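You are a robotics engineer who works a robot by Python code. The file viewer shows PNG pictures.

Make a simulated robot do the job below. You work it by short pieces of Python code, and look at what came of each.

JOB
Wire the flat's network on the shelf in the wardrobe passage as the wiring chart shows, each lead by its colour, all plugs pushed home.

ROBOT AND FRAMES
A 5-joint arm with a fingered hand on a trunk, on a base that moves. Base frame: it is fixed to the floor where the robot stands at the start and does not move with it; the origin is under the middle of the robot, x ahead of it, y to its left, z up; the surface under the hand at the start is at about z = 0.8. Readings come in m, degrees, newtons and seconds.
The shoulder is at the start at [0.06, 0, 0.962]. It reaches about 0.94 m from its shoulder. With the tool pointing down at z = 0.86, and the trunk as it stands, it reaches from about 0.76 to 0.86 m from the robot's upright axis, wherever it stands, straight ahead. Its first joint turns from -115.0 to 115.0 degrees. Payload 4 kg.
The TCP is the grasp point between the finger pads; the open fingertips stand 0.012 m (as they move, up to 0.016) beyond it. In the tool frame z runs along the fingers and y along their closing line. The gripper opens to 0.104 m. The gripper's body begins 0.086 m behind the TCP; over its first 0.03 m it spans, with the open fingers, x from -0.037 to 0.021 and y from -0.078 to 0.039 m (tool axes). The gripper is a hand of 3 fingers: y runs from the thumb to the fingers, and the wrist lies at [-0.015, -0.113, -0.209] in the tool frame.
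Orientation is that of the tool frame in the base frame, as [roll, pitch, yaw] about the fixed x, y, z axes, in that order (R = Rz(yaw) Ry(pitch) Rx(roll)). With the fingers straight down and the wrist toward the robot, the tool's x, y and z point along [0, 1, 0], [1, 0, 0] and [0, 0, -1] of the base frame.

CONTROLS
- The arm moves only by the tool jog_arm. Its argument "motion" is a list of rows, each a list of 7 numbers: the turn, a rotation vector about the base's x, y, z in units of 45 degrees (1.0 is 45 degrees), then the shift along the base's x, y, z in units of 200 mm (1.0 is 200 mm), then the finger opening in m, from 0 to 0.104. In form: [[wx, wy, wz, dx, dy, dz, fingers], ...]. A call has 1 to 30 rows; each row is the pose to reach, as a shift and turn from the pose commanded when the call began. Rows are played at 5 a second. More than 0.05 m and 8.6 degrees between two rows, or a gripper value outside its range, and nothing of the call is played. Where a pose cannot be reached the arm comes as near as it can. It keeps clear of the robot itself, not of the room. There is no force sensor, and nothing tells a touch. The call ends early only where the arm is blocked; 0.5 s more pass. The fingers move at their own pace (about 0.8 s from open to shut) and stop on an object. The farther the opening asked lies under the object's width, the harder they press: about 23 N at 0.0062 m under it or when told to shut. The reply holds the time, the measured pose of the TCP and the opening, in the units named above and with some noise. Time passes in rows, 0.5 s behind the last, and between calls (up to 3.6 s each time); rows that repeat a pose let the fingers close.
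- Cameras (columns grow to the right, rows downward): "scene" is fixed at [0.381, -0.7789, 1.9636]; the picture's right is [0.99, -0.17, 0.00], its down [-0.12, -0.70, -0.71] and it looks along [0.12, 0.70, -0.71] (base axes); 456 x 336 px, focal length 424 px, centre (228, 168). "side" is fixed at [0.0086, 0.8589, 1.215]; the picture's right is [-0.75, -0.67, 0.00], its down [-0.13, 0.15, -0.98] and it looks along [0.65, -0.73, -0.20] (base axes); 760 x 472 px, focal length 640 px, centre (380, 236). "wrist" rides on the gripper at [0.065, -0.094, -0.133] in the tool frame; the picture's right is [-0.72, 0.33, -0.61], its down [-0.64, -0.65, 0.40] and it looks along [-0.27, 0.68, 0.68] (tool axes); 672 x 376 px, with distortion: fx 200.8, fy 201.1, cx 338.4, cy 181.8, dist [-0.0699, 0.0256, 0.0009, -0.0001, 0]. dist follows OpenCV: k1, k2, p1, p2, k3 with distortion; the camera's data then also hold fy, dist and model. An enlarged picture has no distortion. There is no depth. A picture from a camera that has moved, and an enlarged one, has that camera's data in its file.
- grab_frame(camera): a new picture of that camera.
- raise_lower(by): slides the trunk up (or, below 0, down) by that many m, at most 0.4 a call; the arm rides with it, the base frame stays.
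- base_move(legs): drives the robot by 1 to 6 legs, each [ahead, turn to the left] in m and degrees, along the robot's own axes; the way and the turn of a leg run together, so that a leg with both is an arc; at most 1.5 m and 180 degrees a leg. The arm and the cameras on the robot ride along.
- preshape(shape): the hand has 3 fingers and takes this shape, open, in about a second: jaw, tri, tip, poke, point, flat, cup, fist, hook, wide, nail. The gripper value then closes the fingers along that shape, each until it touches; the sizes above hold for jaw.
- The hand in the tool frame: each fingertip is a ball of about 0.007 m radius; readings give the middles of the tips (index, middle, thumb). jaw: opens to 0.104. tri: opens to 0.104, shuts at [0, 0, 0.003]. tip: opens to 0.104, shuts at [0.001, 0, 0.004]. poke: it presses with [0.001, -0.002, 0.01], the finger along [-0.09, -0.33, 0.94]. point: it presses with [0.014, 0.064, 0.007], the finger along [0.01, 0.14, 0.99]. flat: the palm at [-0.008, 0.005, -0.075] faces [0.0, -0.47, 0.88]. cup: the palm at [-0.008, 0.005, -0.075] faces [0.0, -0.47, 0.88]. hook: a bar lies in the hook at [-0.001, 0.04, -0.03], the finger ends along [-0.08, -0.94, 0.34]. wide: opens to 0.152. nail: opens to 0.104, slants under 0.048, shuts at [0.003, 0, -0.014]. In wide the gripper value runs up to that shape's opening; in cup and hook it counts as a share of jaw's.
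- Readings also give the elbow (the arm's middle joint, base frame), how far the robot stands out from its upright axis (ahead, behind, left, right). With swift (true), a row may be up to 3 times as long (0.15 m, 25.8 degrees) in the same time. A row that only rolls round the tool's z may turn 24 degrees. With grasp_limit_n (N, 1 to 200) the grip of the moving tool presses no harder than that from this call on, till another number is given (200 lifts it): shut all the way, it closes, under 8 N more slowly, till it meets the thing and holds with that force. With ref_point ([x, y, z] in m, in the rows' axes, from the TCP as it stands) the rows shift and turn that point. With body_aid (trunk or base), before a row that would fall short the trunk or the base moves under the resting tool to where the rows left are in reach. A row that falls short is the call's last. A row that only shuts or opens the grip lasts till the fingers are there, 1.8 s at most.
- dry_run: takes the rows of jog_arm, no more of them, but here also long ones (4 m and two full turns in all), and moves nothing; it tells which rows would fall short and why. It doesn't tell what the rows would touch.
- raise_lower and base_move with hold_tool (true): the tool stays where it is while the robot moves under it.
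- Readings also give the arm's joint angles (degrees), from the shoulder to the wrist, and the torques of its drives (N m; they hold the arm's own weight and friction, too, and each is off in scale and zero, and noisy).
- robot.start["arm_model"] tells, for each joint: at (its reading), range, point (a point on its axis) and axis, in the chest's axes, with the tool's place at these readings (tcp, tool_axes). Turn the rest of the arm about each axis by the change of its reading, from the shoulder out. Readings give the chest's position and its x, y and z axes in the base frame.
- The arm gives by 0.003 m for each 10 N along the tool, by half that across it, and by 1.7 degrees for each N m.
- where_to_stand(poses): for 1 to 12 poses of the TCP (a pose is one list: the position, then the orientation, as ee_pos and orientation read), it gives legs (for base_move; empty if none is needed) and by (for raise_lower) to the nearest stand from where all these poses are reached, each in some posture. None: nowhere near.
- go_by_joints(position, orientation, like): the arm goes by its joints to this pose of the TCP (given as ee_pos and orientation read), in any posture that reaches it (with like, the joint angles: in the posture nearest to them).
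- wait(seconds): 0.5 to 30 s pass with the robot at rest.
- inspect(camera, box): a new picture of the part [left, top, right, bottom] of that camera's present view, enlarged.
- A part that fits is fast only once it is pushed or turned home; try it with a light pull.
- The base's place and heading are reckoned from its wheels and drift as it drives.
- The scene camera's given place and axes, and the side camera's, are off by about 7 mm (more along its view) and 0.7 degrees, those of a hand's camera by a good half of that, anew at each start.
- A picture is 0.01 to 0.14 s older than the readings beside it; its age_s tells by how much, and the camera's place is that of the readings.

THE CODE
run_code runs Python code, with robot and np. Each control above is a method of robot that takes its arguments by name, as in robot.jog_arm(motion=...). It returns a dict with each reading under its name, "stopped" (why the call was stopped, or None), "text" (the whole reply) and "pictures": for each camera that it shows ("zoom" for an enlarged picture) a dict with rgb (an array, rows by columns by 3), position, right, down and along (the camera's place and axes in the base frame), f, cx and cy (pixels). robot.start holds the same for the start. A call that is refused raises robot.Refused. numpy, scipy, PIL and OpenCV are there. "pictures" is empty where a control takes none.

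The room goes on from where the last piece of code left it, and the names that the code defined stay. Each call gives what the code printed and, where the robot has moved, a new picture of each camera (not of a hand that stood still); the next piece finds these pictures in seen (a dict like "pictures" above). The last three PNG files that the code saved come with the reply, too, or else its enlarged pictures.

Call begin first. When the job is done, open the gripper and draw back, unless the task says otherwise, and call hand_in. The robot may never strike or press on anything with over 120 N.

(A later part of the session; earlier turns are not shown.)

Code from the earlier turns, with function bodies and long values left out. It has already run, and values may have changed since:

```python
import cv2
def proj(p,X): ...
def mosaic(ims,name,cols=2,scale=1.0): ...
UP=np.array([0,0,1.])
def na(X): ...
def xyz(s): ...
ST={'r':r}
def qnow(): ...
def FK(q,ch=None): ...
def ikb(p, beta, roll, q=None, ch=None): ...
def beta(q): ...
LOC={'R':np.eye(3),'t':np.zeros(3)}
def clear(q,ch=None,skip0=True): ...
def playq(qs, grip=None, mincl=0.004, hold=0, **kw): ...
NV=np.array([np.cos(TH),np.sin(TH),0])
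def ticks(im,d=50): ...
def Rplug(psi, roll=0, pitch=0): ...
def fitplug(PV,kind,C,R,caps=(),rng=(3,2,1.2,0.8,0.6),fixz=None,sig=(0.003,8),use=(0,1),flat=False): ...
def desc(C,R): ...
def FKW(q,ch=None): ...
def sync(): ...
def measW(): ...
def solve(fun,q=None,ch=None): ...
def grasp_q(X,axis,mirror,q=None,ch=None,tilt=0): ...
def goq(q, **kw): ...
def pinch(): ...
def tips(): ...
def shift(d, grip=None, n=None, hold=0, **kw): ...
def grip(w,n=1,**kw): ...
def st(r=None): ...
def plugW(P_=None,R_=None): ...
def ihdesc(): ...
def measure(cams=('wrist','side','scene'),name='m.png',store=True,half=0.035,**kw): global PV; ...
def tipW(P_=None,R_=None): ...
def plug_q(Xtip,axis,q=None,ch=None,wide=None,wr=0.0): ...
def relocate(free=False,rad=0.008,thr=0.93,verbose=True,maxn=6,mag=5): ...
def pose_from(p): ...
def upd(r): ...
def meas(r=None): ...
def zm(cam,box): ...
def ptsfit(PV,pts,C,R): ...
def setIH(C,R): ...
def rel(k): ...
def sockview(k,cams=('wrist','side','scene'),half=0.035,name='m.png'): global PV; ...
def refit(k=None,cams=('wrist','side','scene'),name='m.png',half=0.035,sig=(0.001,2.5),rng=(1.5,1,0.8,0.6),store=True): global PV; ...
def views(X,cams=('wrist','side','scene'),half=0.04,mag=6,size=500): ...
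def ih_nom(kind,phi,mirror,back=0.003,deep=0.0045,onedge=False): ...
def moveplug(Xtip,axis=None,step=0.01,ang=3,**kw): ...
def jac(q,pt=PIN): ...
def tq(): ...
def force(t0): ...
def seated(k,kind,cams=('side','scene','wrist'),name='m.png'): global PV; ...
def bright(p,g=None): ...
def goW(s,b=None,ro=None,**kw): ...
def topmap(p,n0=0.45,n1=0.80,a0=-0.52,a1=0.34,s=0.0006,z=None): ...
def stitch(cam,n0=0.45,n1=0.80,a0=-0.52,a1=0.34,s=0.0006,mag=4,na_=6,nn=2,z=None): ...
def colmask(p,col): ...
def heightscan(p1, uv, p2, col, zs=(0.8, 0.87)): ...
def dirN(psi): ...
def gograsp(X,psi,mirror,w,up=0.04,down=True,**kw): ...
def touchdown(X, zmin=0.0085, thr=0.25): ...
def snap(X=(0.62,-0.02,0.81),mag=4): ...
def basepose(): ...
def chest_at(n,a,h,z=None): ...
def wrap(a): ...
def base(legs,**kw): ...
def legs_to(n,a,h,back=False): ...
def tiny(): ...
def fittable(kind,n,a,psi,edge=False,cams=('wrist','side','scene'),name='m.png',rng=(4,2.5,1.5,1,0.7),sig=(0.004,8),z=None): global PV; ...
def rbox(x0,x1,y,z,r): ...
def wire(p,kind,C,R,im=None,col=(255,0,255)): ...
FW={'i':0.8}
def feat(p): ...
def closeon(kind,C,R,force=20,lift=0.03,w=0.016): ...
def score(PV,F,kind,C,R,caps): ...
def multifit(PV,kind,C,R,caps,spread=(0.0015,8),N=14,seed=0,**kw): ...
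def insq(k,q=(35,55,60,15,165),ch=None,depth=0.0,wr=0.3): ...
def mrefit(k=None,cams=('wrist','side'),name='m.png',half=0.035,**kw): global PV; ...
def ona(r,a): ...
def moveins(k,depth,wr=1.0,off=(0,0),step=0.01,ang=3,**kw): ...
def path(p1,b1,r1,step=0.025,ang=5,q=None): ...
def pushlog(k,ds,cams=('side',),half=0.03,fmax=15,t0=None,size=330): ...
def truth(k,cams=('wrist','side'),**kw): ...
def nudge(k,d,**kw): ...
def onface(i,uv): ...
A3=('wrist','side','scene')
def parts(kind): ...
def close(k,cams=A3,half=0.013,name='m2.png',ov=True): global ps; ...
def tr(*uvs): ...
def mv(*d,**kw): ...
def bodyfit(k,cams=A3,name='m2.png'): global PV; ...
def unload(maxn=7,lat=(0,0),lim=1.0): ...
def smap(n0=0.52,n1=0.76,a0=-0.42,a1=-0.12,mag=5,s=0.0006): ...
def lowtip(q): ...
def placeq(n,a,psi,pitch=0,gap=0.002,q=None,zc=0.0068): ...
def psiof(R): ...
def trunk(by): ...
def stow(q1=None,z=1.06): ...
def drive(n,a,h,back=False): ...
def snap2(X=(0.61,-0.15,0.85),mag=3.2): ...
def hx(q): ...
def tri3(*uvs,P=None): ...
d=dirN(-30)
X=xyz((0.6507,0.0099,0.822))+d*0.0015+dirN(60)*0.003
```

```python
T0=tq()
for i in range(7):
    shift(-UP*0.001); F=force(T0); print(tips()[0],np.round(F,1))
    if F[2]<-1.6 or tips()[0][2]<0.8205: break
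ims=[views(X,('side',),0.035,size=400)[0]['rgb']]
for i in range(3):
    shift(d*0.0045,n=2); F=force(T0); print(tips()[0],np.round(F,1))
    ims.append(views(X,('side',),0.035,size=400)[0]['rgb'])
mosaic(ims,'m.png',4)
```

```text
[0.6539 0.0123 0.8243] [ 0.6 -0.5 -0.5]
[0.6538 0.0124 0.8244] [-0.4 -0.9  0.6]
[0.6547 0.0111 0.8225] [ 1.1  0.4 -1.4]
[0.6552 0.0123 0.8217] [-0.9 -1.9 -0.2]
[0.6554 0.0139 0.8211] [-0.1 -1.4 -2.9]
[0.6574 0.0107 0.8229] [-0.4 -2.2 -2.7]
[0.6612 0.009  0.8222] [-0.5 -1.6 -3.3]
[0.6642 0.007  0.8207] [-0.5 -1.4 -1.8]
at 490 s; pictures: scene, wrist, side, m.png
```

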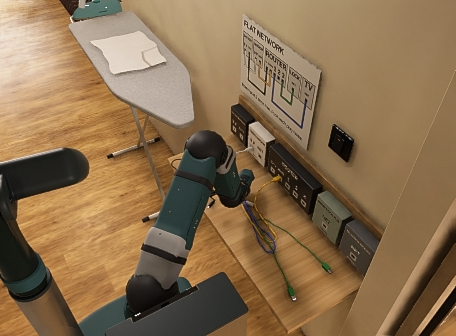

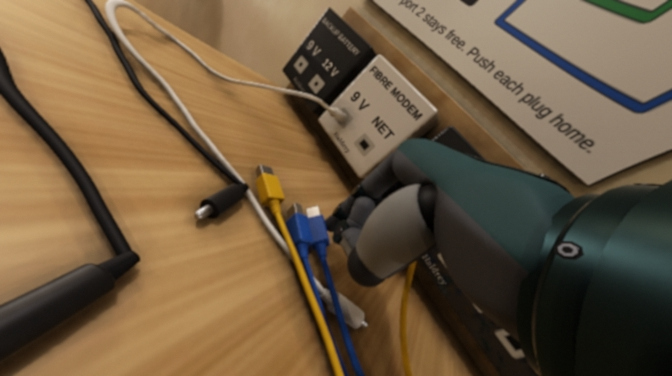

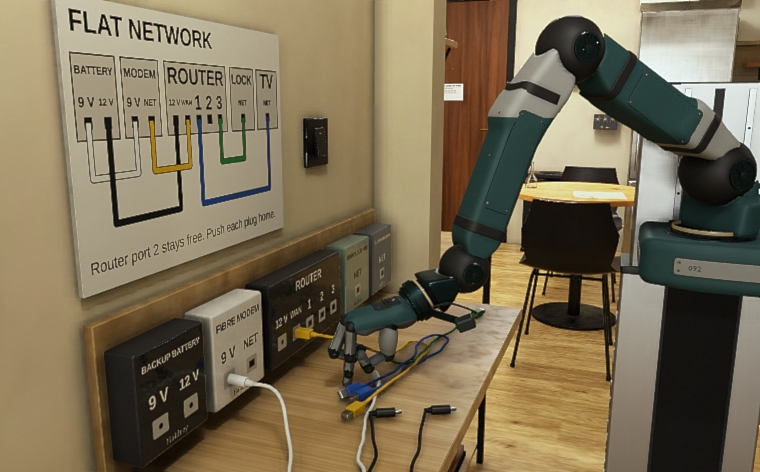

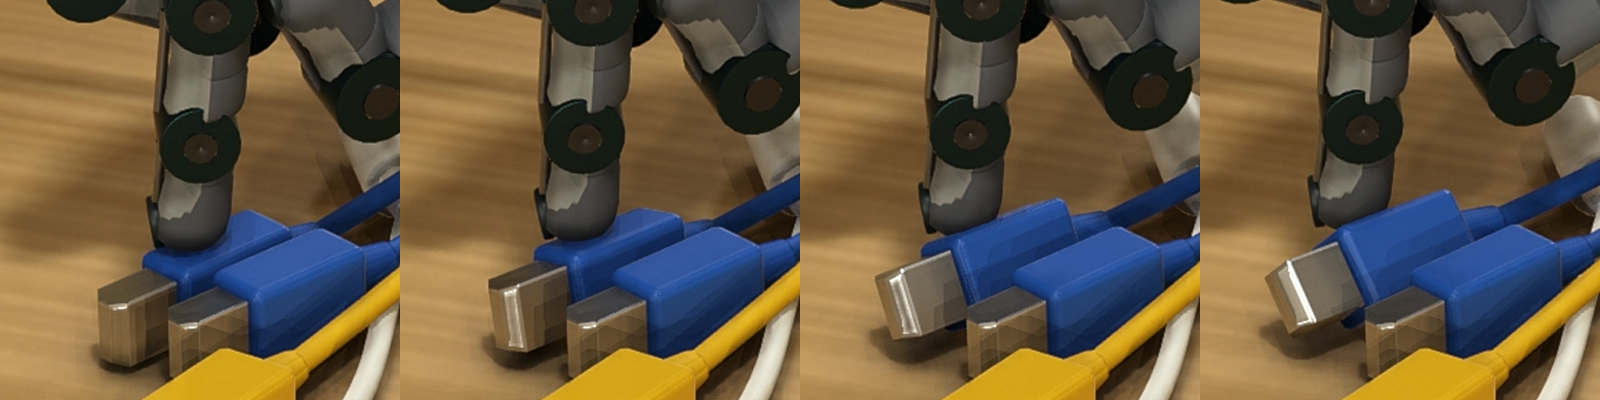

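```python
ims=[]
shift(d*0.004-UP*0.001,n=2); print(tips()[0]); ims.append(views(X,('side',),0.035,size=400)[0]['rgb'])
shift(d*0.008,n=3); print(tips()[0]); ims.append(views(X,('side',),0.035,size=400)[0]['rgb'])
shift(d*0.004+UP*0.02,n=3); ims.append(views(X,('side',),0.035,size=400)[0]['rgb'])
ims.append(views(X,('wrist',),0.035,size=400)[0]['rgb'])
mosaic(ims,'m.png',4)
```

```text
[0.6685 0.0045 0.8174]
[ 0.6748 -0.0011  0.8187]
at 493 s; pictures: scene, wrist, side, m.png
```

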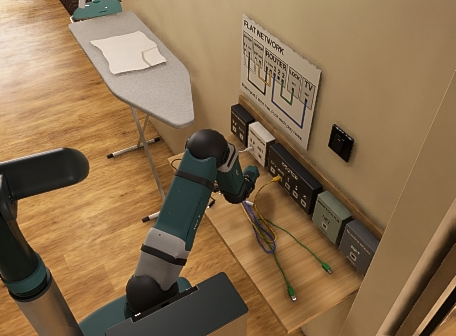

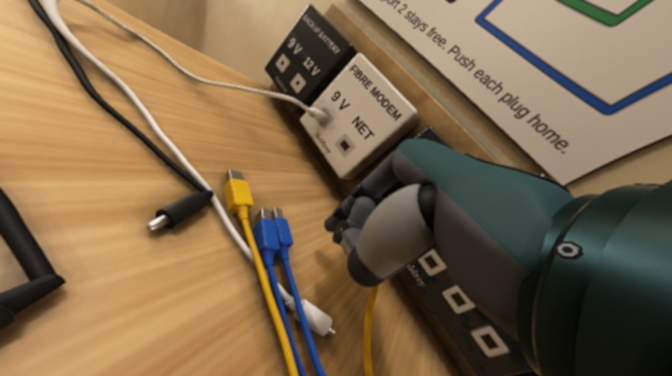

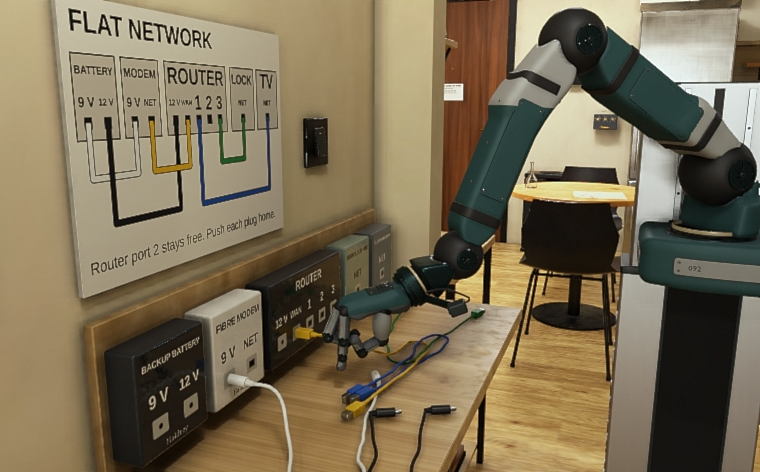

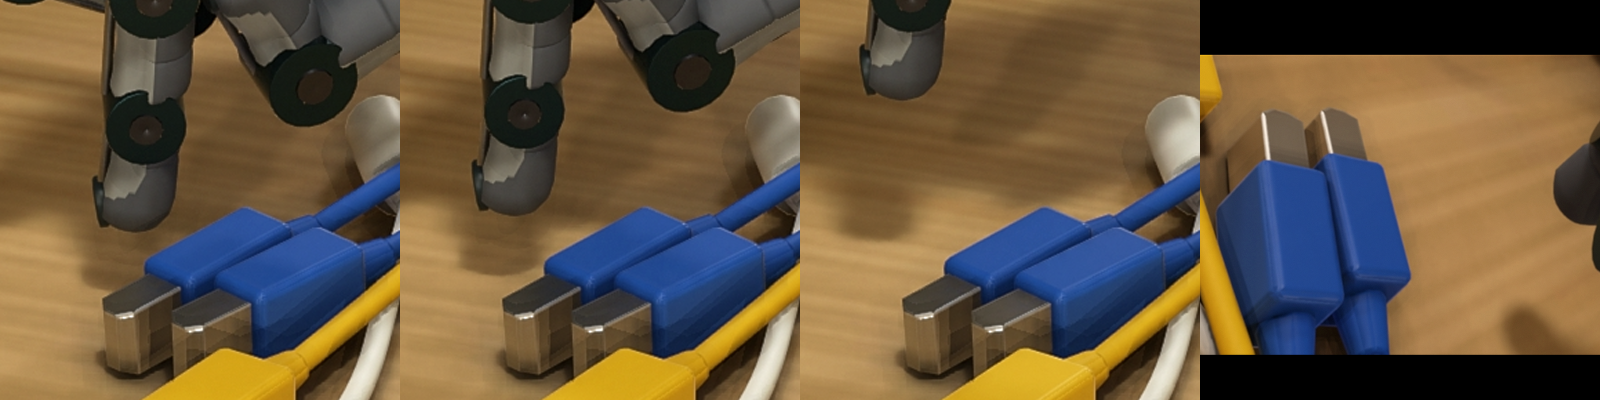

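```python
CB1,RB1=fittable('net',0.6507,0.0099,60,True,cams=('wrist','side'),name='m2.png',sig=(0.002,4))
X=np.r_[CB1[:2],0.822]-d*0.001+dirN(60)*0.001
shift(X+UP*0.012-xyz(tips()[0]),n=3); shift(X+UP*0.003-xyz(tips()[0]),n=2); print(tips()[0],na(X))
T0=tq()
for i in range(6):
    e=X-xyz(tips()[0]); e[2]=0; shift(-UP*0.001+0.5*e); F=force(T0); print(tips()[0],np.round(F,1))
    if F[2]<-1.8 or tips()[0][2]<0.8205: break
ims=[views(X,('side',),0.035,size=380)[0]['rgb']]
for i,zz in enumerate((0.8225,0.8228,0.8225,0.822,0.820,0.818)):
    t=X+d*0.0045*(i+1); t[2]=zz; e=t-xyz(tips()[0]); e[2]=np.clip(e[2],-0.002,0.001)
    shift(e,n=2); F=force(T0); print(tips()[0],np.round(F,1))
    ims.append(views(X,('side',),0.035,size=380)[0]['rgb'])
    if i==3: break
mosaic(ims,'m.png',3)
```

```text
n,a,z [0.6522 0.0069 0.8045] psi 62.9 pitch 8.0 roll 94.7
[0.6535 0.0096 0.8246] [0.6519 0.0082 0.822 ]
[0.6512 0.0096 0.8242] [-0.7 -0.7  0.5]
[0.6515 0.0095 0.8242] [-1.8 -1.8  1.6]
[0.652  0.0096 0.8225] [-0.6 -1.4  0.7]
[0.6542 0.0069 0.8228] [-1.7 -2.2  0.7]
[0.6524 0.0076 0.8226] [-0.8 -1.4 -2.5]
[0.6559 0.0075 0.822 ] [ 0.5 -1.8 -2.7]
[0.6585 0.0035 0.8215] [-1.9 -2.9  1.3]
[ 0.6615 -0.0004  0.8249] [-0.4 -1.7  0.7]
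[0.6686 0.0004 0.8208] [ 0.2 -1.3  0.2]
at 501 s; pictures: scene, wrist, side, m2.png, m.png
```

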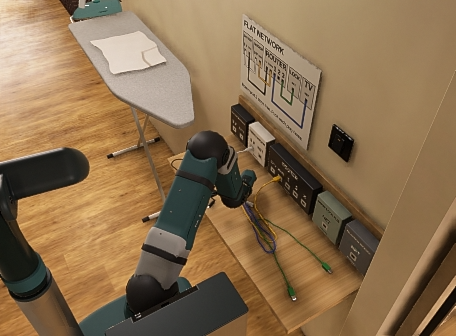

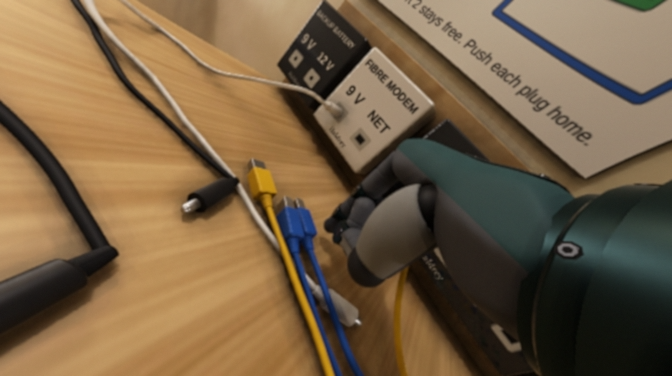

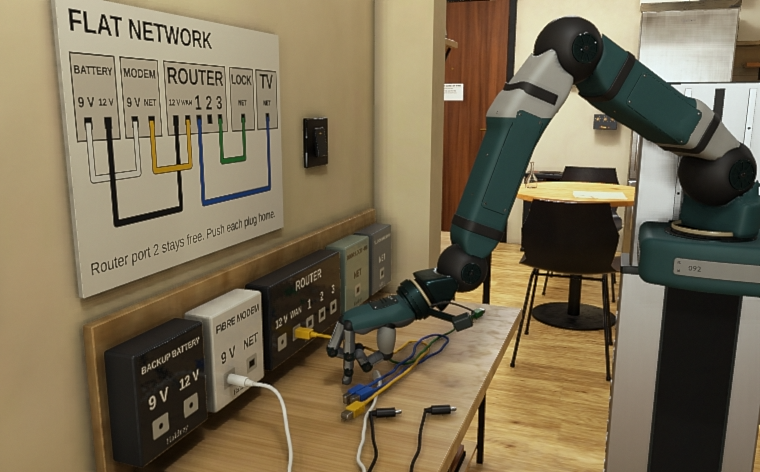

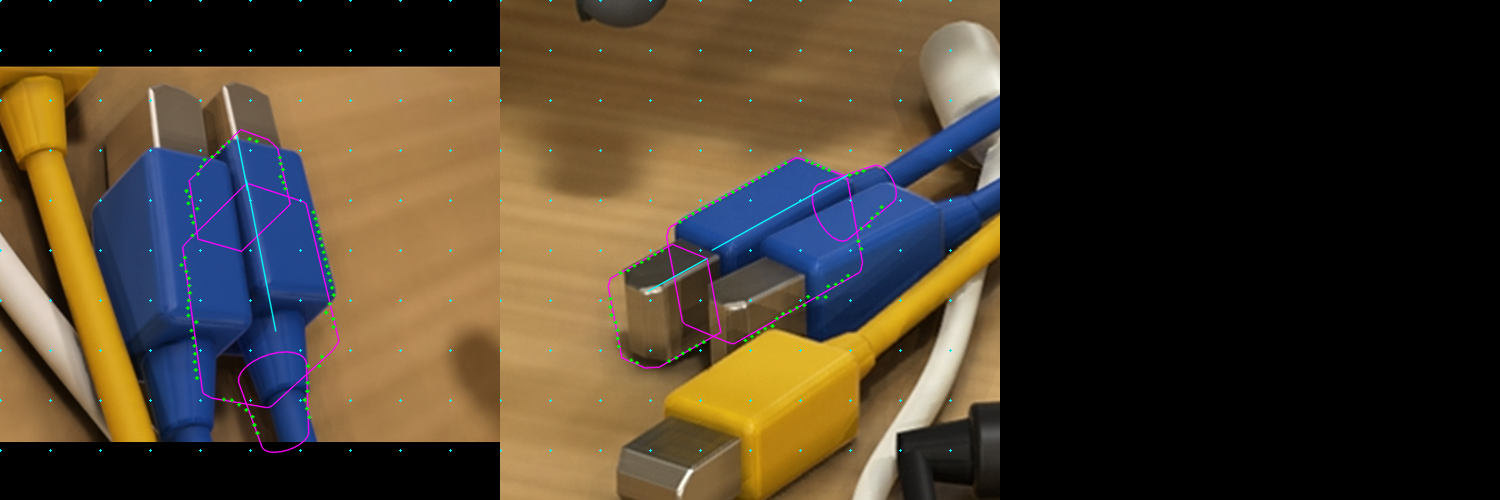

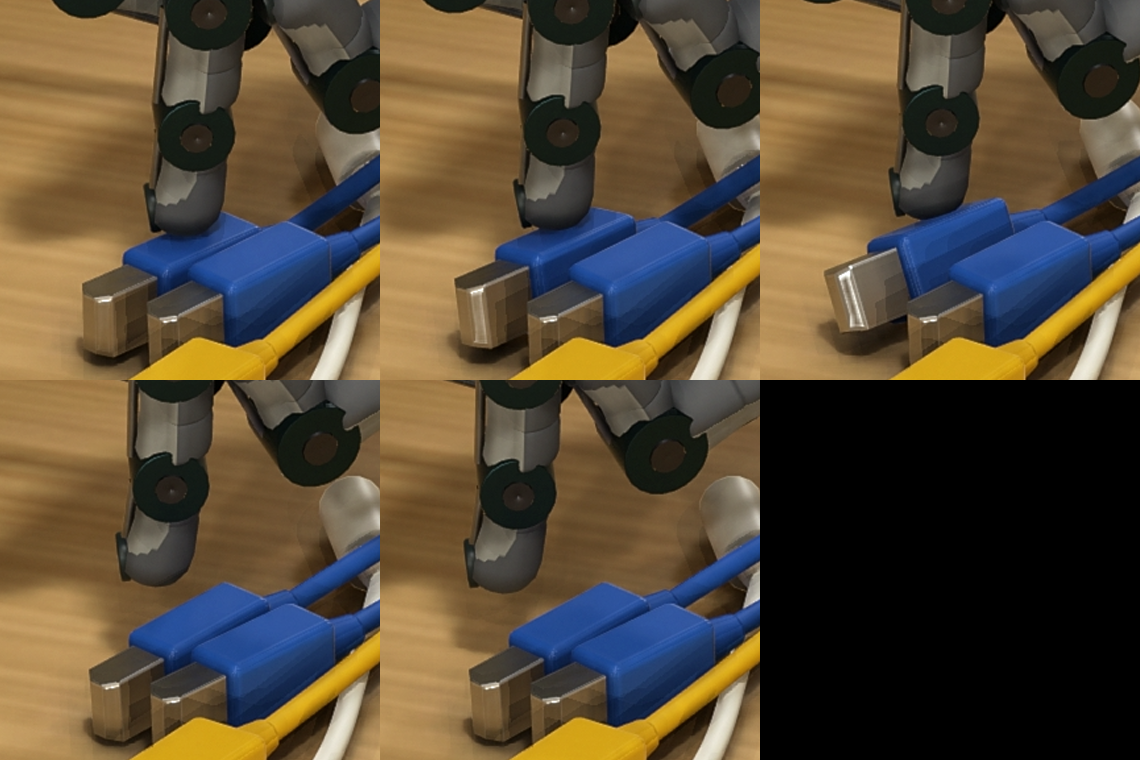

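```python
shift(UP*0.012+d*0.005,n=2)
C=xyz((0.6507,0.0099,0.807)); R=Rplug(60,90)
ps=views(C,('wrist','side'),0.028,size=600)
ims=[]
for p in ps:
    im=np.asarray(p['rgb']).copy()
    pts=[proj(p,C+R@np.array([x,0.008,z])) for x,z in((-.013,-.006),(.013,-.006),(.013,.006),(-.013,.006))]
    cv2.polylines(im,[np.round(pts).astype(np.int32)],True,(255,0,255),1); ims.append(ticks(im))
mosaic(ims,'m.png',2)
```

```text
at 502 s; pictures: scene, wrist, side, m.png
```

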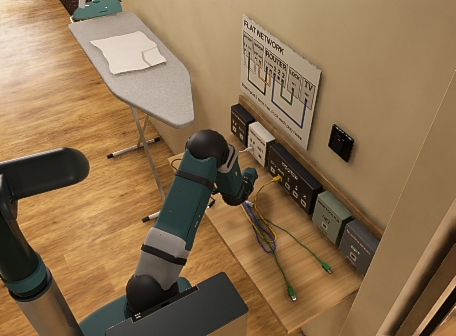

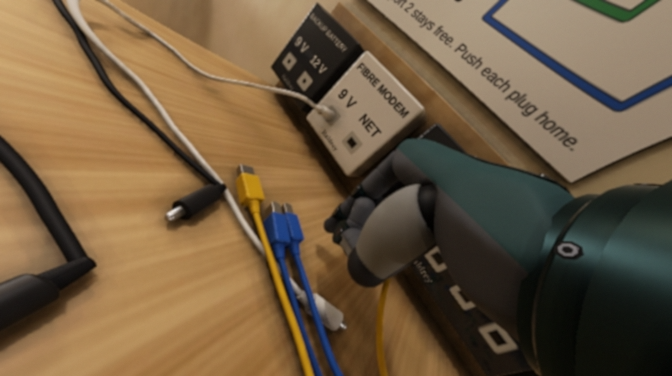

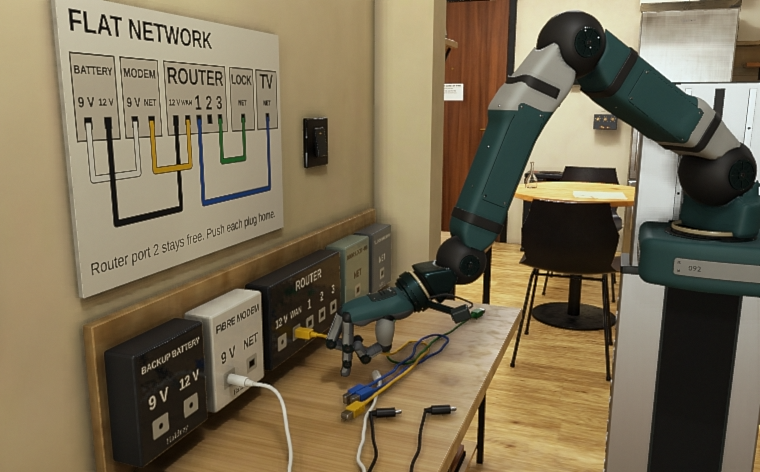

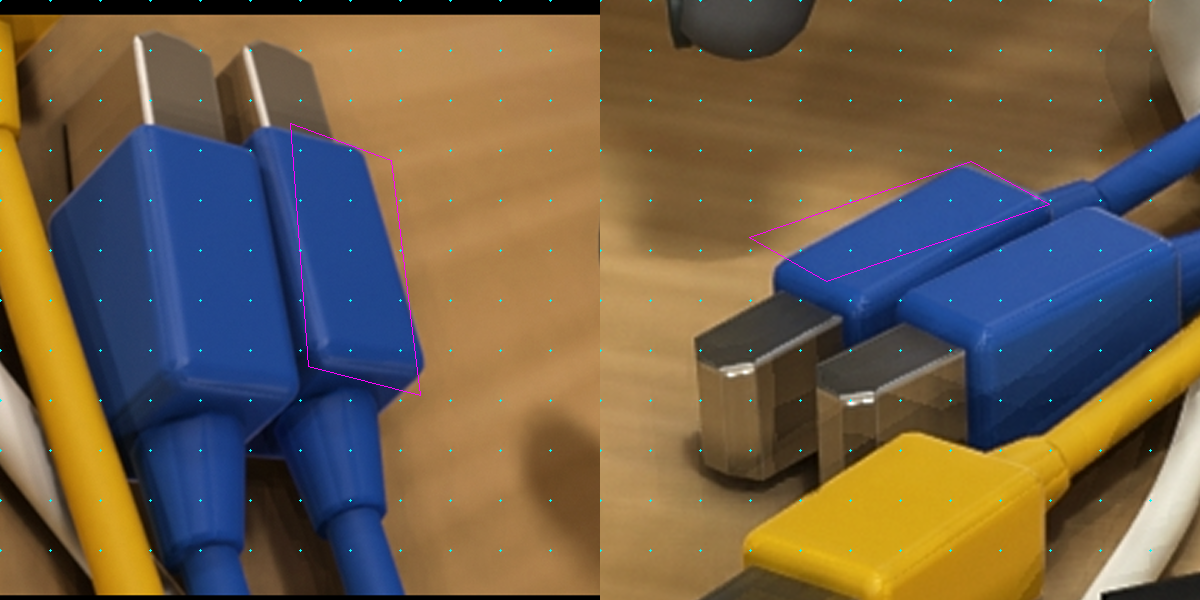

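```python
c=[tri3((262,127),(247,307)),tri3((362,150),(175,268)),tri3((424,368),(367,163)),tri3((322,358),(450,205))]
for x in c: print(x)
c=np.array([x[0] for x in c]); m=c.mean(0); ax=(c[0]+c[1]-c[2]-c[3])/2; print(m,ax,np.degrees(np.arctan2(ax[1],ax[0])))
```

```text
(array([0.6497, 0.025 , 0.8134]), array([0.3, 0.3]))
(array([0.6593, 0.0201, 0.814 ]), array([0.8, 0.8]))
(array([ 0.6494, -0.0025,  0.8161]), array([0.6, 0.6]))
(array([0.6394, 0.0017, 0.8154]), array([0.7, 0.7]))
[0.6495 0.0111 0.8147] [ 0.0101  0.023  -0.0021] 66.24632241744833
at 502 s; pictures: none, as the robot has not moved
```

```python
d=dirN(-24); X=xyz((0.6495,0.0111,0.8217))-d*0.0015
shift(X+UP*0.012-xyz(tips()[0]),n=3); shift(X+UP*0.003-xyz(tips()[0]),n=2); print(tips()[0],na(X))
T0=tq()
for i in range(6):
    e=X-xyz(tips()[0]); e[2]=0; shift(-UP*0.001+0.4*e); F=force(T0); print(tips()[0],np.round(F,1))
    if F[2]<-2.2 or tips()[0][2]<0.8205: break
ims=[views(X,('side',),0.035,size=380)[0]['rgb']]
q=qnow(); p0=FK(q)[0]; qs=[q]
for s_,dz in [(3,0),(6,0),(9,0),(12,0),(15,-0.5),(18,-1.5),(20,-2.5)]:
    qs.append(ikb(p0+LOC['R'].T@(d*s_+UP*dz)/1000,beta(q),q[4],qs[-1])[0])
playq(qs); sync(); print(tips()[0],np.round(force(T0),1))
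ims+= [p['rgb'] for p in views(X,('side','wrist'),0.035,size=380)]
mosaic(ims,'m.png',3)
```

```text
[0.6476 0.0103 0.8249] [0.6481 0.0117 0.8217]
[0.6474 0.0118 0.8223] [-0.3  0.  -0.2]
[0.651  0.0124 0.8217] [-1.  -0.9  0.4]
[0.6522 0.0129 0.8214] [-0.8 -1.4 -0.7]
[0.6504 0.0145 0.8225] [-3.3 -3.3 -1.9]
[0.6479 0.0117 0.821 ] [-3.2 -2.7 -3.5]
[0.6631 0.0027 0.8178] [-4.7 -0.6 -3.8]
at 510 s; pictures: scene, wrist, side, m.png
```

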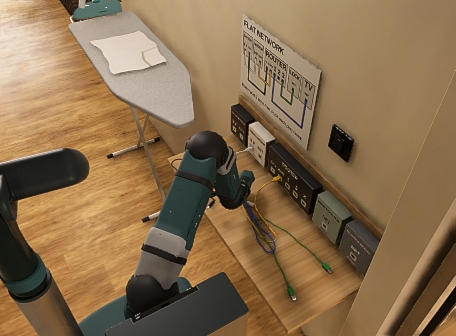

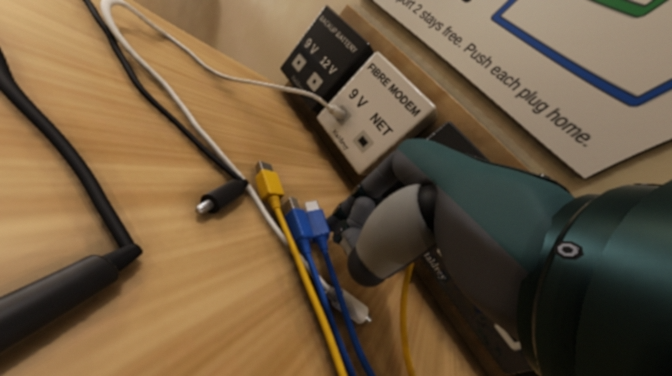

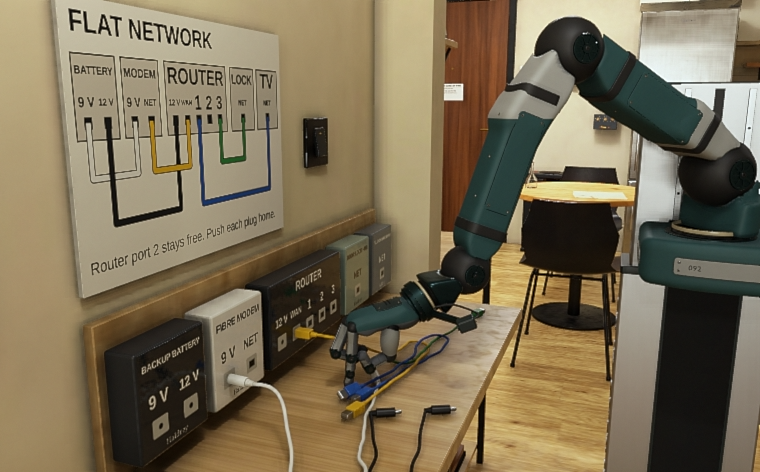

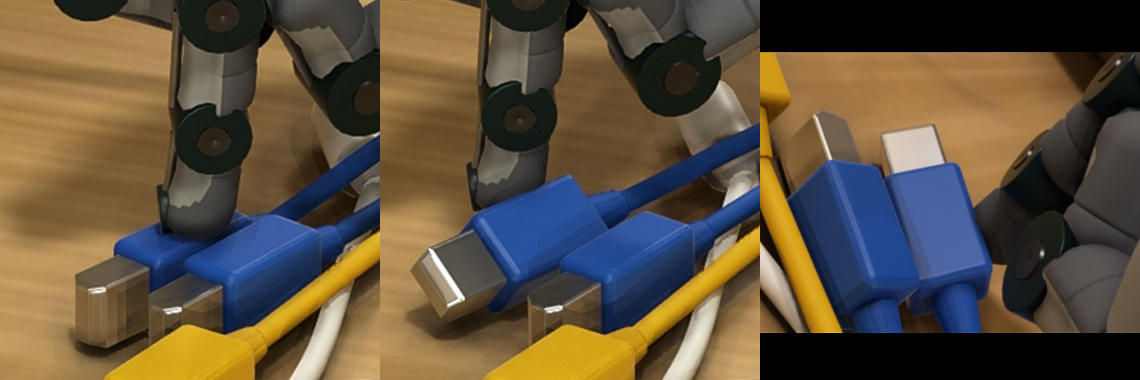

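```python
q=qnow(); p0=FK(q)[0]; qs=[q]
for s_,dz in [(2.5,-1),(5,-2.5),(8,-3),(12,-3),(16,0),(18,8),(18,18)]:
    qs.append(ikb(p0+LOC['R'].T@(d*s_+UP*dz)/1000,beta(q),q[4],qs[-1])[0])
playq(qs); sync(); print(tips()[0],np.round(force(T0),1))
mosaic(views(X,('side','wrist'),0.04,size=500),'m.png',3)
```

```text
[ 0.6815 -0.0048  0.8333] [ 1.7  1.  -0.8]
at 512 s; pictures: scene, wrist, side, m.png
```

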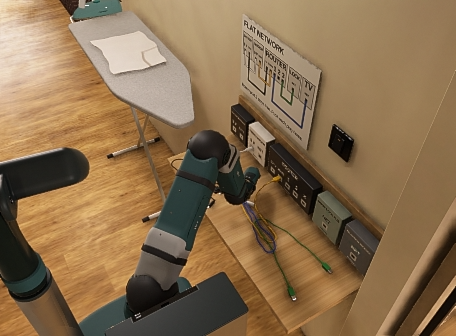

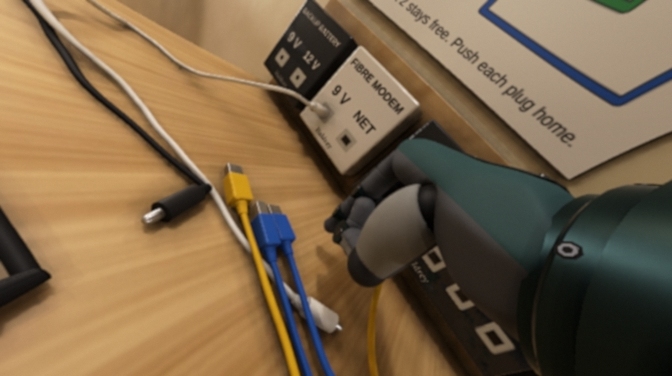

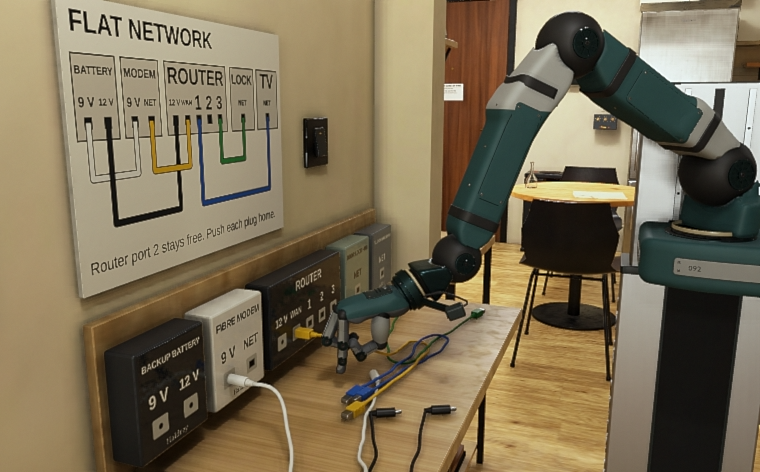

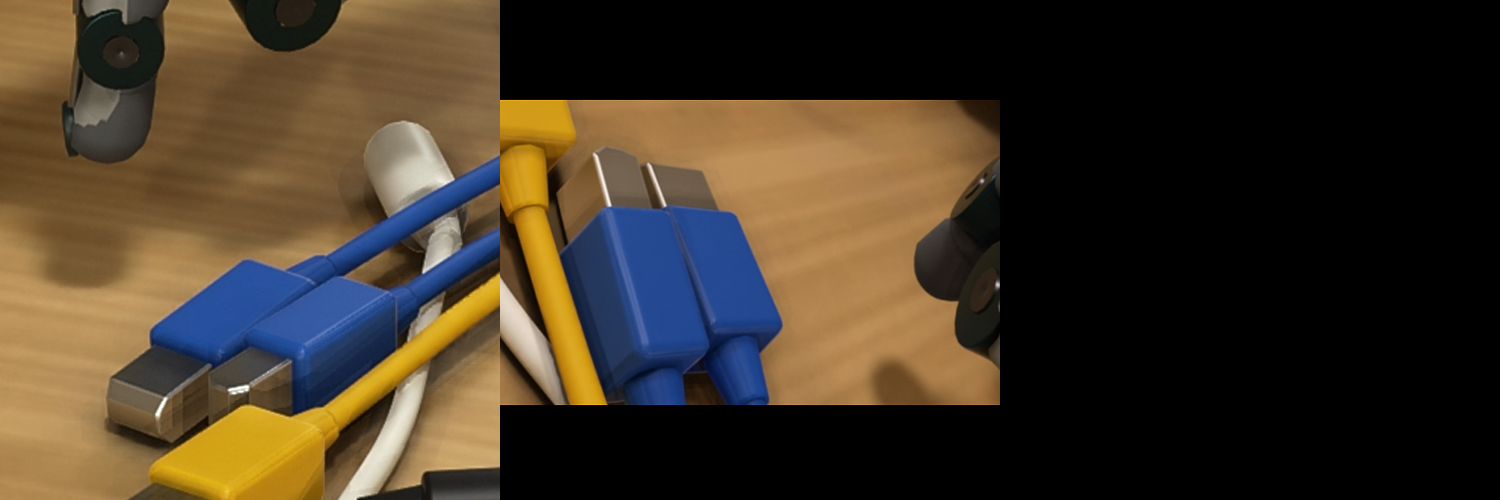

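```python
ps=views(X,('wrist','side'),0.028,size=600); mosaic([ticks(np.asarray(p['rgb']).copy()) for p in ps],'m.png',2)
```

```text
at 512 s; pictures: m.png
```

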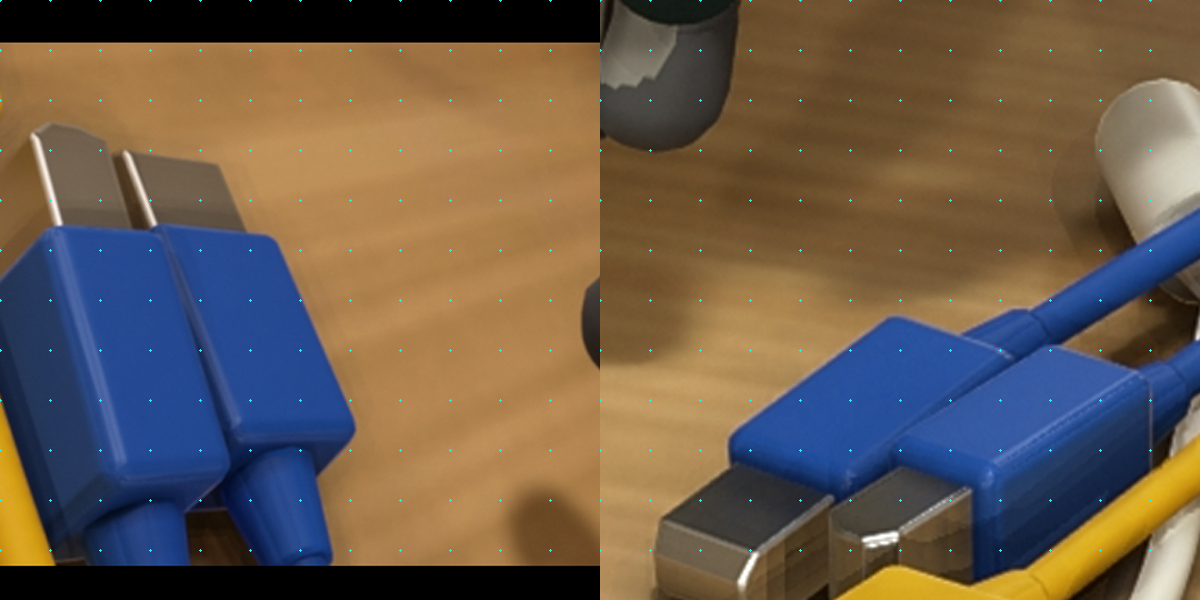

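```python
c=[tri3((160,227),(247,480)),tri3((275,237),(129,440)),tri3((354,427),(295,318)),tri3((238,432),(412,357))]
for x in c: print(x)
c=np.array([x[0] for x in c]); m=c.mean(0); ax=(c[0]+c[1]-c[2]-c[3])/2; psi=np.degrees(np.arctan2(ax[1],ax[0])); print(m,ax,psi)
d=dirN(psi-90); X=xyz((m[0],m[1],0.818))+d*0.0005-dirN(psi)*0.003
shift(X+UP*0.014-xyz(tips()[0]),n=3); shift(X+UP*0.003-xyz(tips()[0]),n=2); print(tips()[0],na(X))
T0=tq()
for i in range(6):
    e=X-xyz(tips()[0]); e[2]=0; shift(-UP*0.001+0.4*e); F=force(T0); print(tips()[0],np.round(F,1))
    if F[2]<-2.2 or tips()[0][2]<0.8168: break
ims=[views(X,('side',),0.05,size=450)[0]['rgb']]
shift(dirN(-5)*0.04,n=10); print(tips()[0],np.round(force(T0),1))
ims+= [p['rgb'] for p in views(X+NV*0.02,('side','wrist'),0.05,size=450)]
mosaic(ims,'m.png',3)
```

```text
(array([0.6474, 0.0269, 0.8109]), array([0.4, 0.4]))
(array([0.6609, 0.0231, 0.811 ]), array([0.5, 0.5]))
(array([0.6537, 0.0004, 0.8145]), array([0.4, 0.4]))
(array([0.6404, 0.0039, 0.8143]), array([0.5, 0.5]))
[0.6506 0.0136 0.8127] [ 0.0071  0.0229 -0.0034] 72.73882558583321
[0.6489 0.0115 0.8212] [0.6502 0.0106 0.818 ]
[0.6503 0.01   0.8193] [ 0.8  1.2 -1.3]
[0.6518 0.0107 0.8185] [-0.4  1.  -1.2]
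[0.6514 0.0105 0.8187] [ 0.5  1.4 -3.6]
[0.6915 0.0064 0.8175] [ 1.1  1.4 -0.9]
at 519 s; pictures: scene, wrist, side, m.png
```

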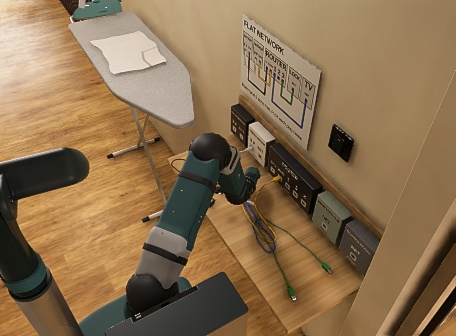

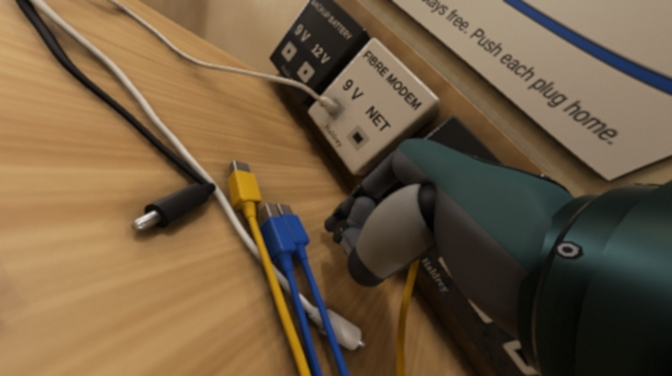

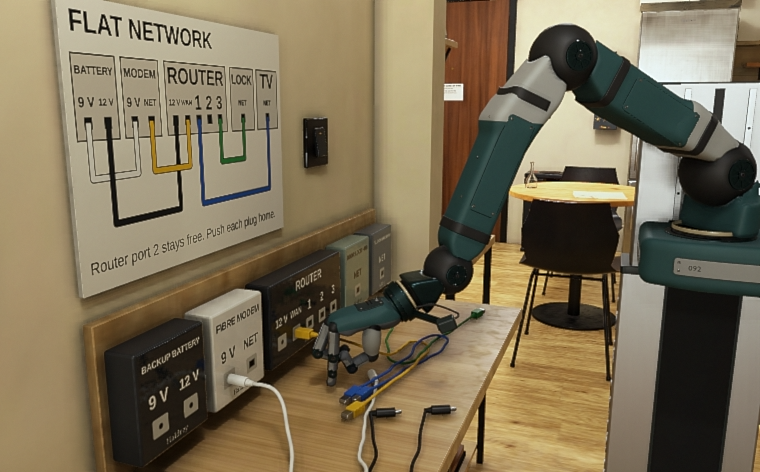

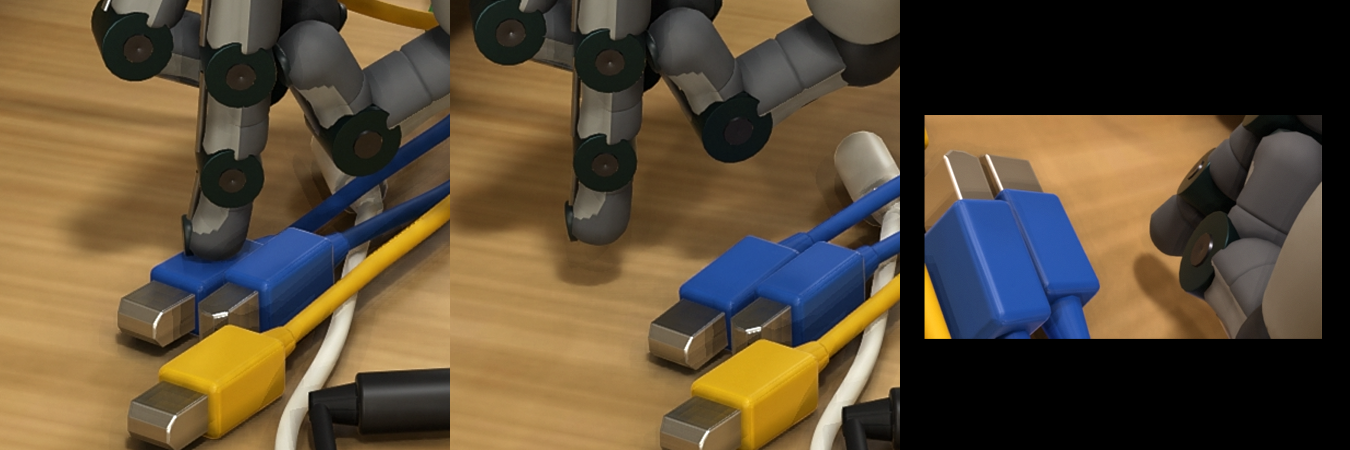

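```python
shift(UP*0.012,n=2)
shift(X+UP*0.014-xyz(tips()[0]),n=3); shift(X+UP*0.003-xyz(tips()[0]),n=2); print(tips()[0],na(X))
T0=np.mean([tq()]+[ (upd(robot.wait(seconds=0.5)),tq())[1] for i in range(2)],0); sync()
for i in range(6):
    e=X-xyz(tips()[0]); e[2]=0; shift(-UP*0.0013+0.4*e); F=force(T0); print(tips()[0],np.round(F,1))
    if F[2]<-5.5 or tips()[0][2]<0.8158: break
ims=[views(X,('side',),0.04,size=450)[0]['rgb']]
for i in range(2):
    shift(dirN(-10)*0.006,n=3); print(tips()[0],np.round(force(T0),1))
    ims+= [p['rgb'] for p in views(X,('side',),0.04,size=450)]
mosaic(ims,'m.png',3)
```

```text
[0.6478 0.0078 0.8215] [0.6502 0.0106 0.818 ]
[0.6495 0.0093 0.8205] [ 0.6  0.9 -0.8]
[0.6506 0.013  0.819 ] [-0.1  0.4 -0.7]
[0.6509 0.0105 0.8188] [-1.  -2.   0.3]
[0.6509 0.0105 0.8187] [ 0.  -0.3 -2.1]
[0.6508 0.0121 0.8179] [-1.3 -0.7 -5.1]
[0.6495 0.011  0.8185] [-4.4 -3.1 -4.5]
[0.6537 0.0095 0.8196] [-1.9 -5.9 -6.6]
[0.6607 0.0082 0.8175] [-1.3 -1.9 -6.4]
at 528 s; pictures: scene, wrist, side, m.png
```

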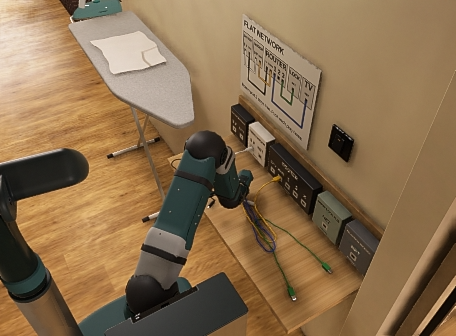

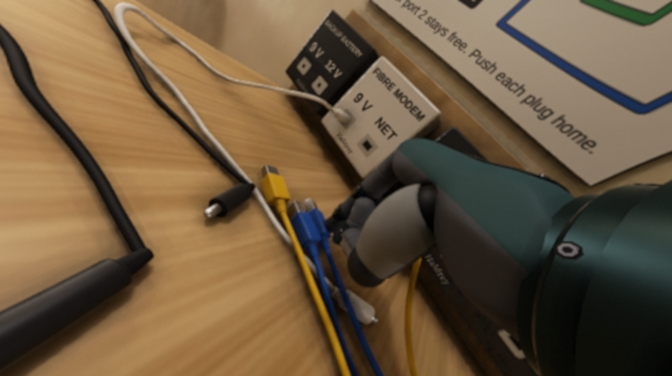

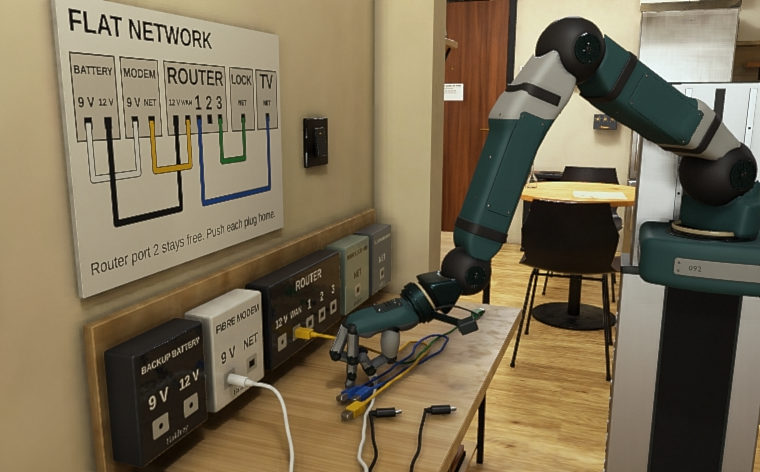

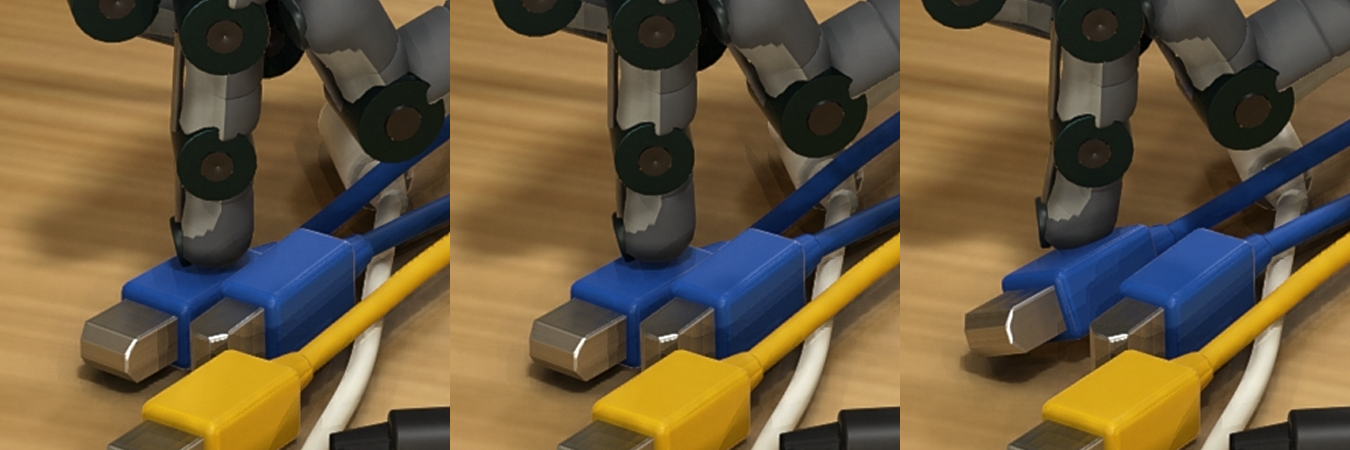

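```python
shift(UP*0.006+dirN(-10)*0.001,n=3); shift(UP*0.015+dirN(60)*0.02,n=3)
Xc=xyz((0.652,0.022,0.808))
ps=views(Xc,('wrist','side'),0.032,size=640); mosaic([ticks(np.asarray(p['rgb']).copy()) for p in ps],'m.png',2)
```

```text
at 531 s; pictures: scene, wrist, side, m.png
```

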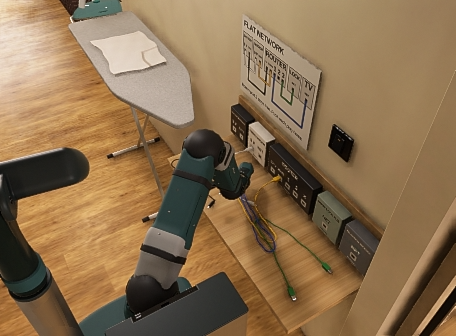

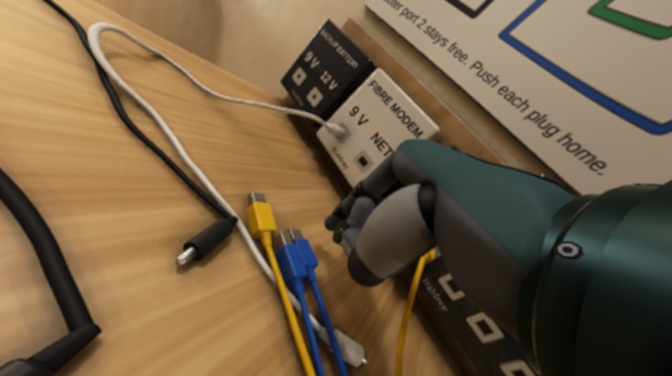

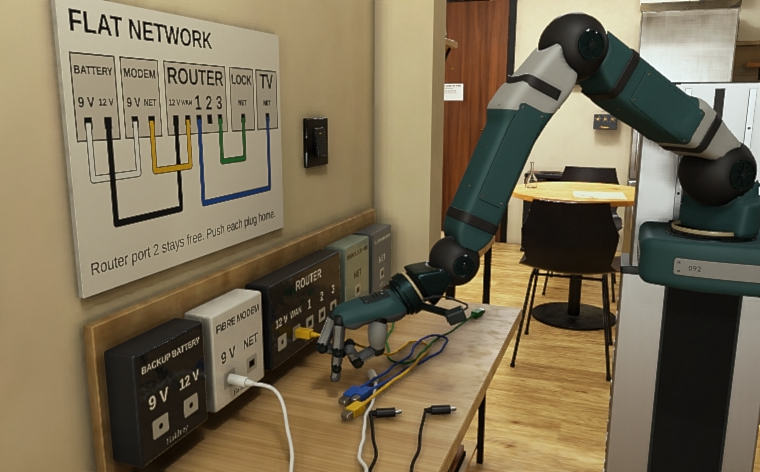

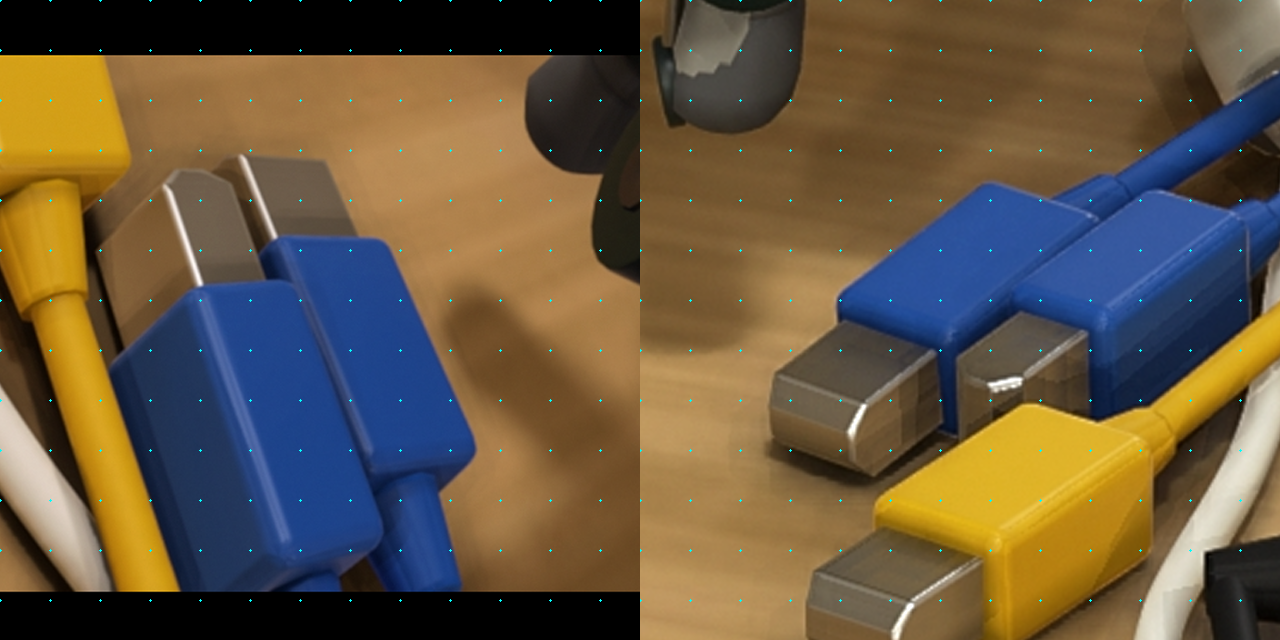

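```python
a1=tri3((243,157),(225,402)); a2=tri3((325,162),(137,372)); b2=tri3((180,172),(378,380)); print(a1,a2,b2)
u=dirN(73); d=dirN(-17); K=xyz(a1[0]); K[2]=0.8078; K=K+u*0.0015   # front corner of B1's nose tip
S=K+u*0.0095-d*0.003
shift(S+UP*0.02-xyz(tips()[0]),n=3); shift(S+UP*0.003-xyz(tips()[0]),n=3); shift(S-xyz(tips()[0]),n=2); print(tips()[0],na(S))
ims=[views(Xc,('side',),0.045,size=450)[0]['rgb']]
def stroke(ds,hold=0):
    q=qnow(); p0=FK(q)[0]; qs=[q]
    for v in ds: qs.append(ikb(p0+LOC['R'].T@np.asarray(v),beta(q),q[4],qs[-1])[0])
    playq(qs,hold=hold,mincl=-0.004); sync()
e=S-xyz(tips()[0]); e[2]=0
stroke([e+(u*x+d*y)/1000 for x,y in[(-2,0),(-4,0.5),(-5.5,2),(-7,4.5),(-8.5,7),(-10,10)]])
print(tips()[0]); ims+=[p['rgb'] for p in views(Xc,('side','wrist'),0.045,size=450)]
mosaic(ims,'m.png',3)
```

```text
(array([0.6539, 0.0409, 0.8073]), array([0.2, 0.2])) (array([0.6647, 0.038 , 0.8074]), array([0.1, 0.1])) (array([0.6389, 0.0391, 0.8121]), array([0.7, 0.7]))
[0.6559 0.0524 0.8083] [0.6542 0.0523 0.8078]
[0.6612 0.0391 0.8074]
at 535 s; pictures: scene, wrist, side, m.png
```

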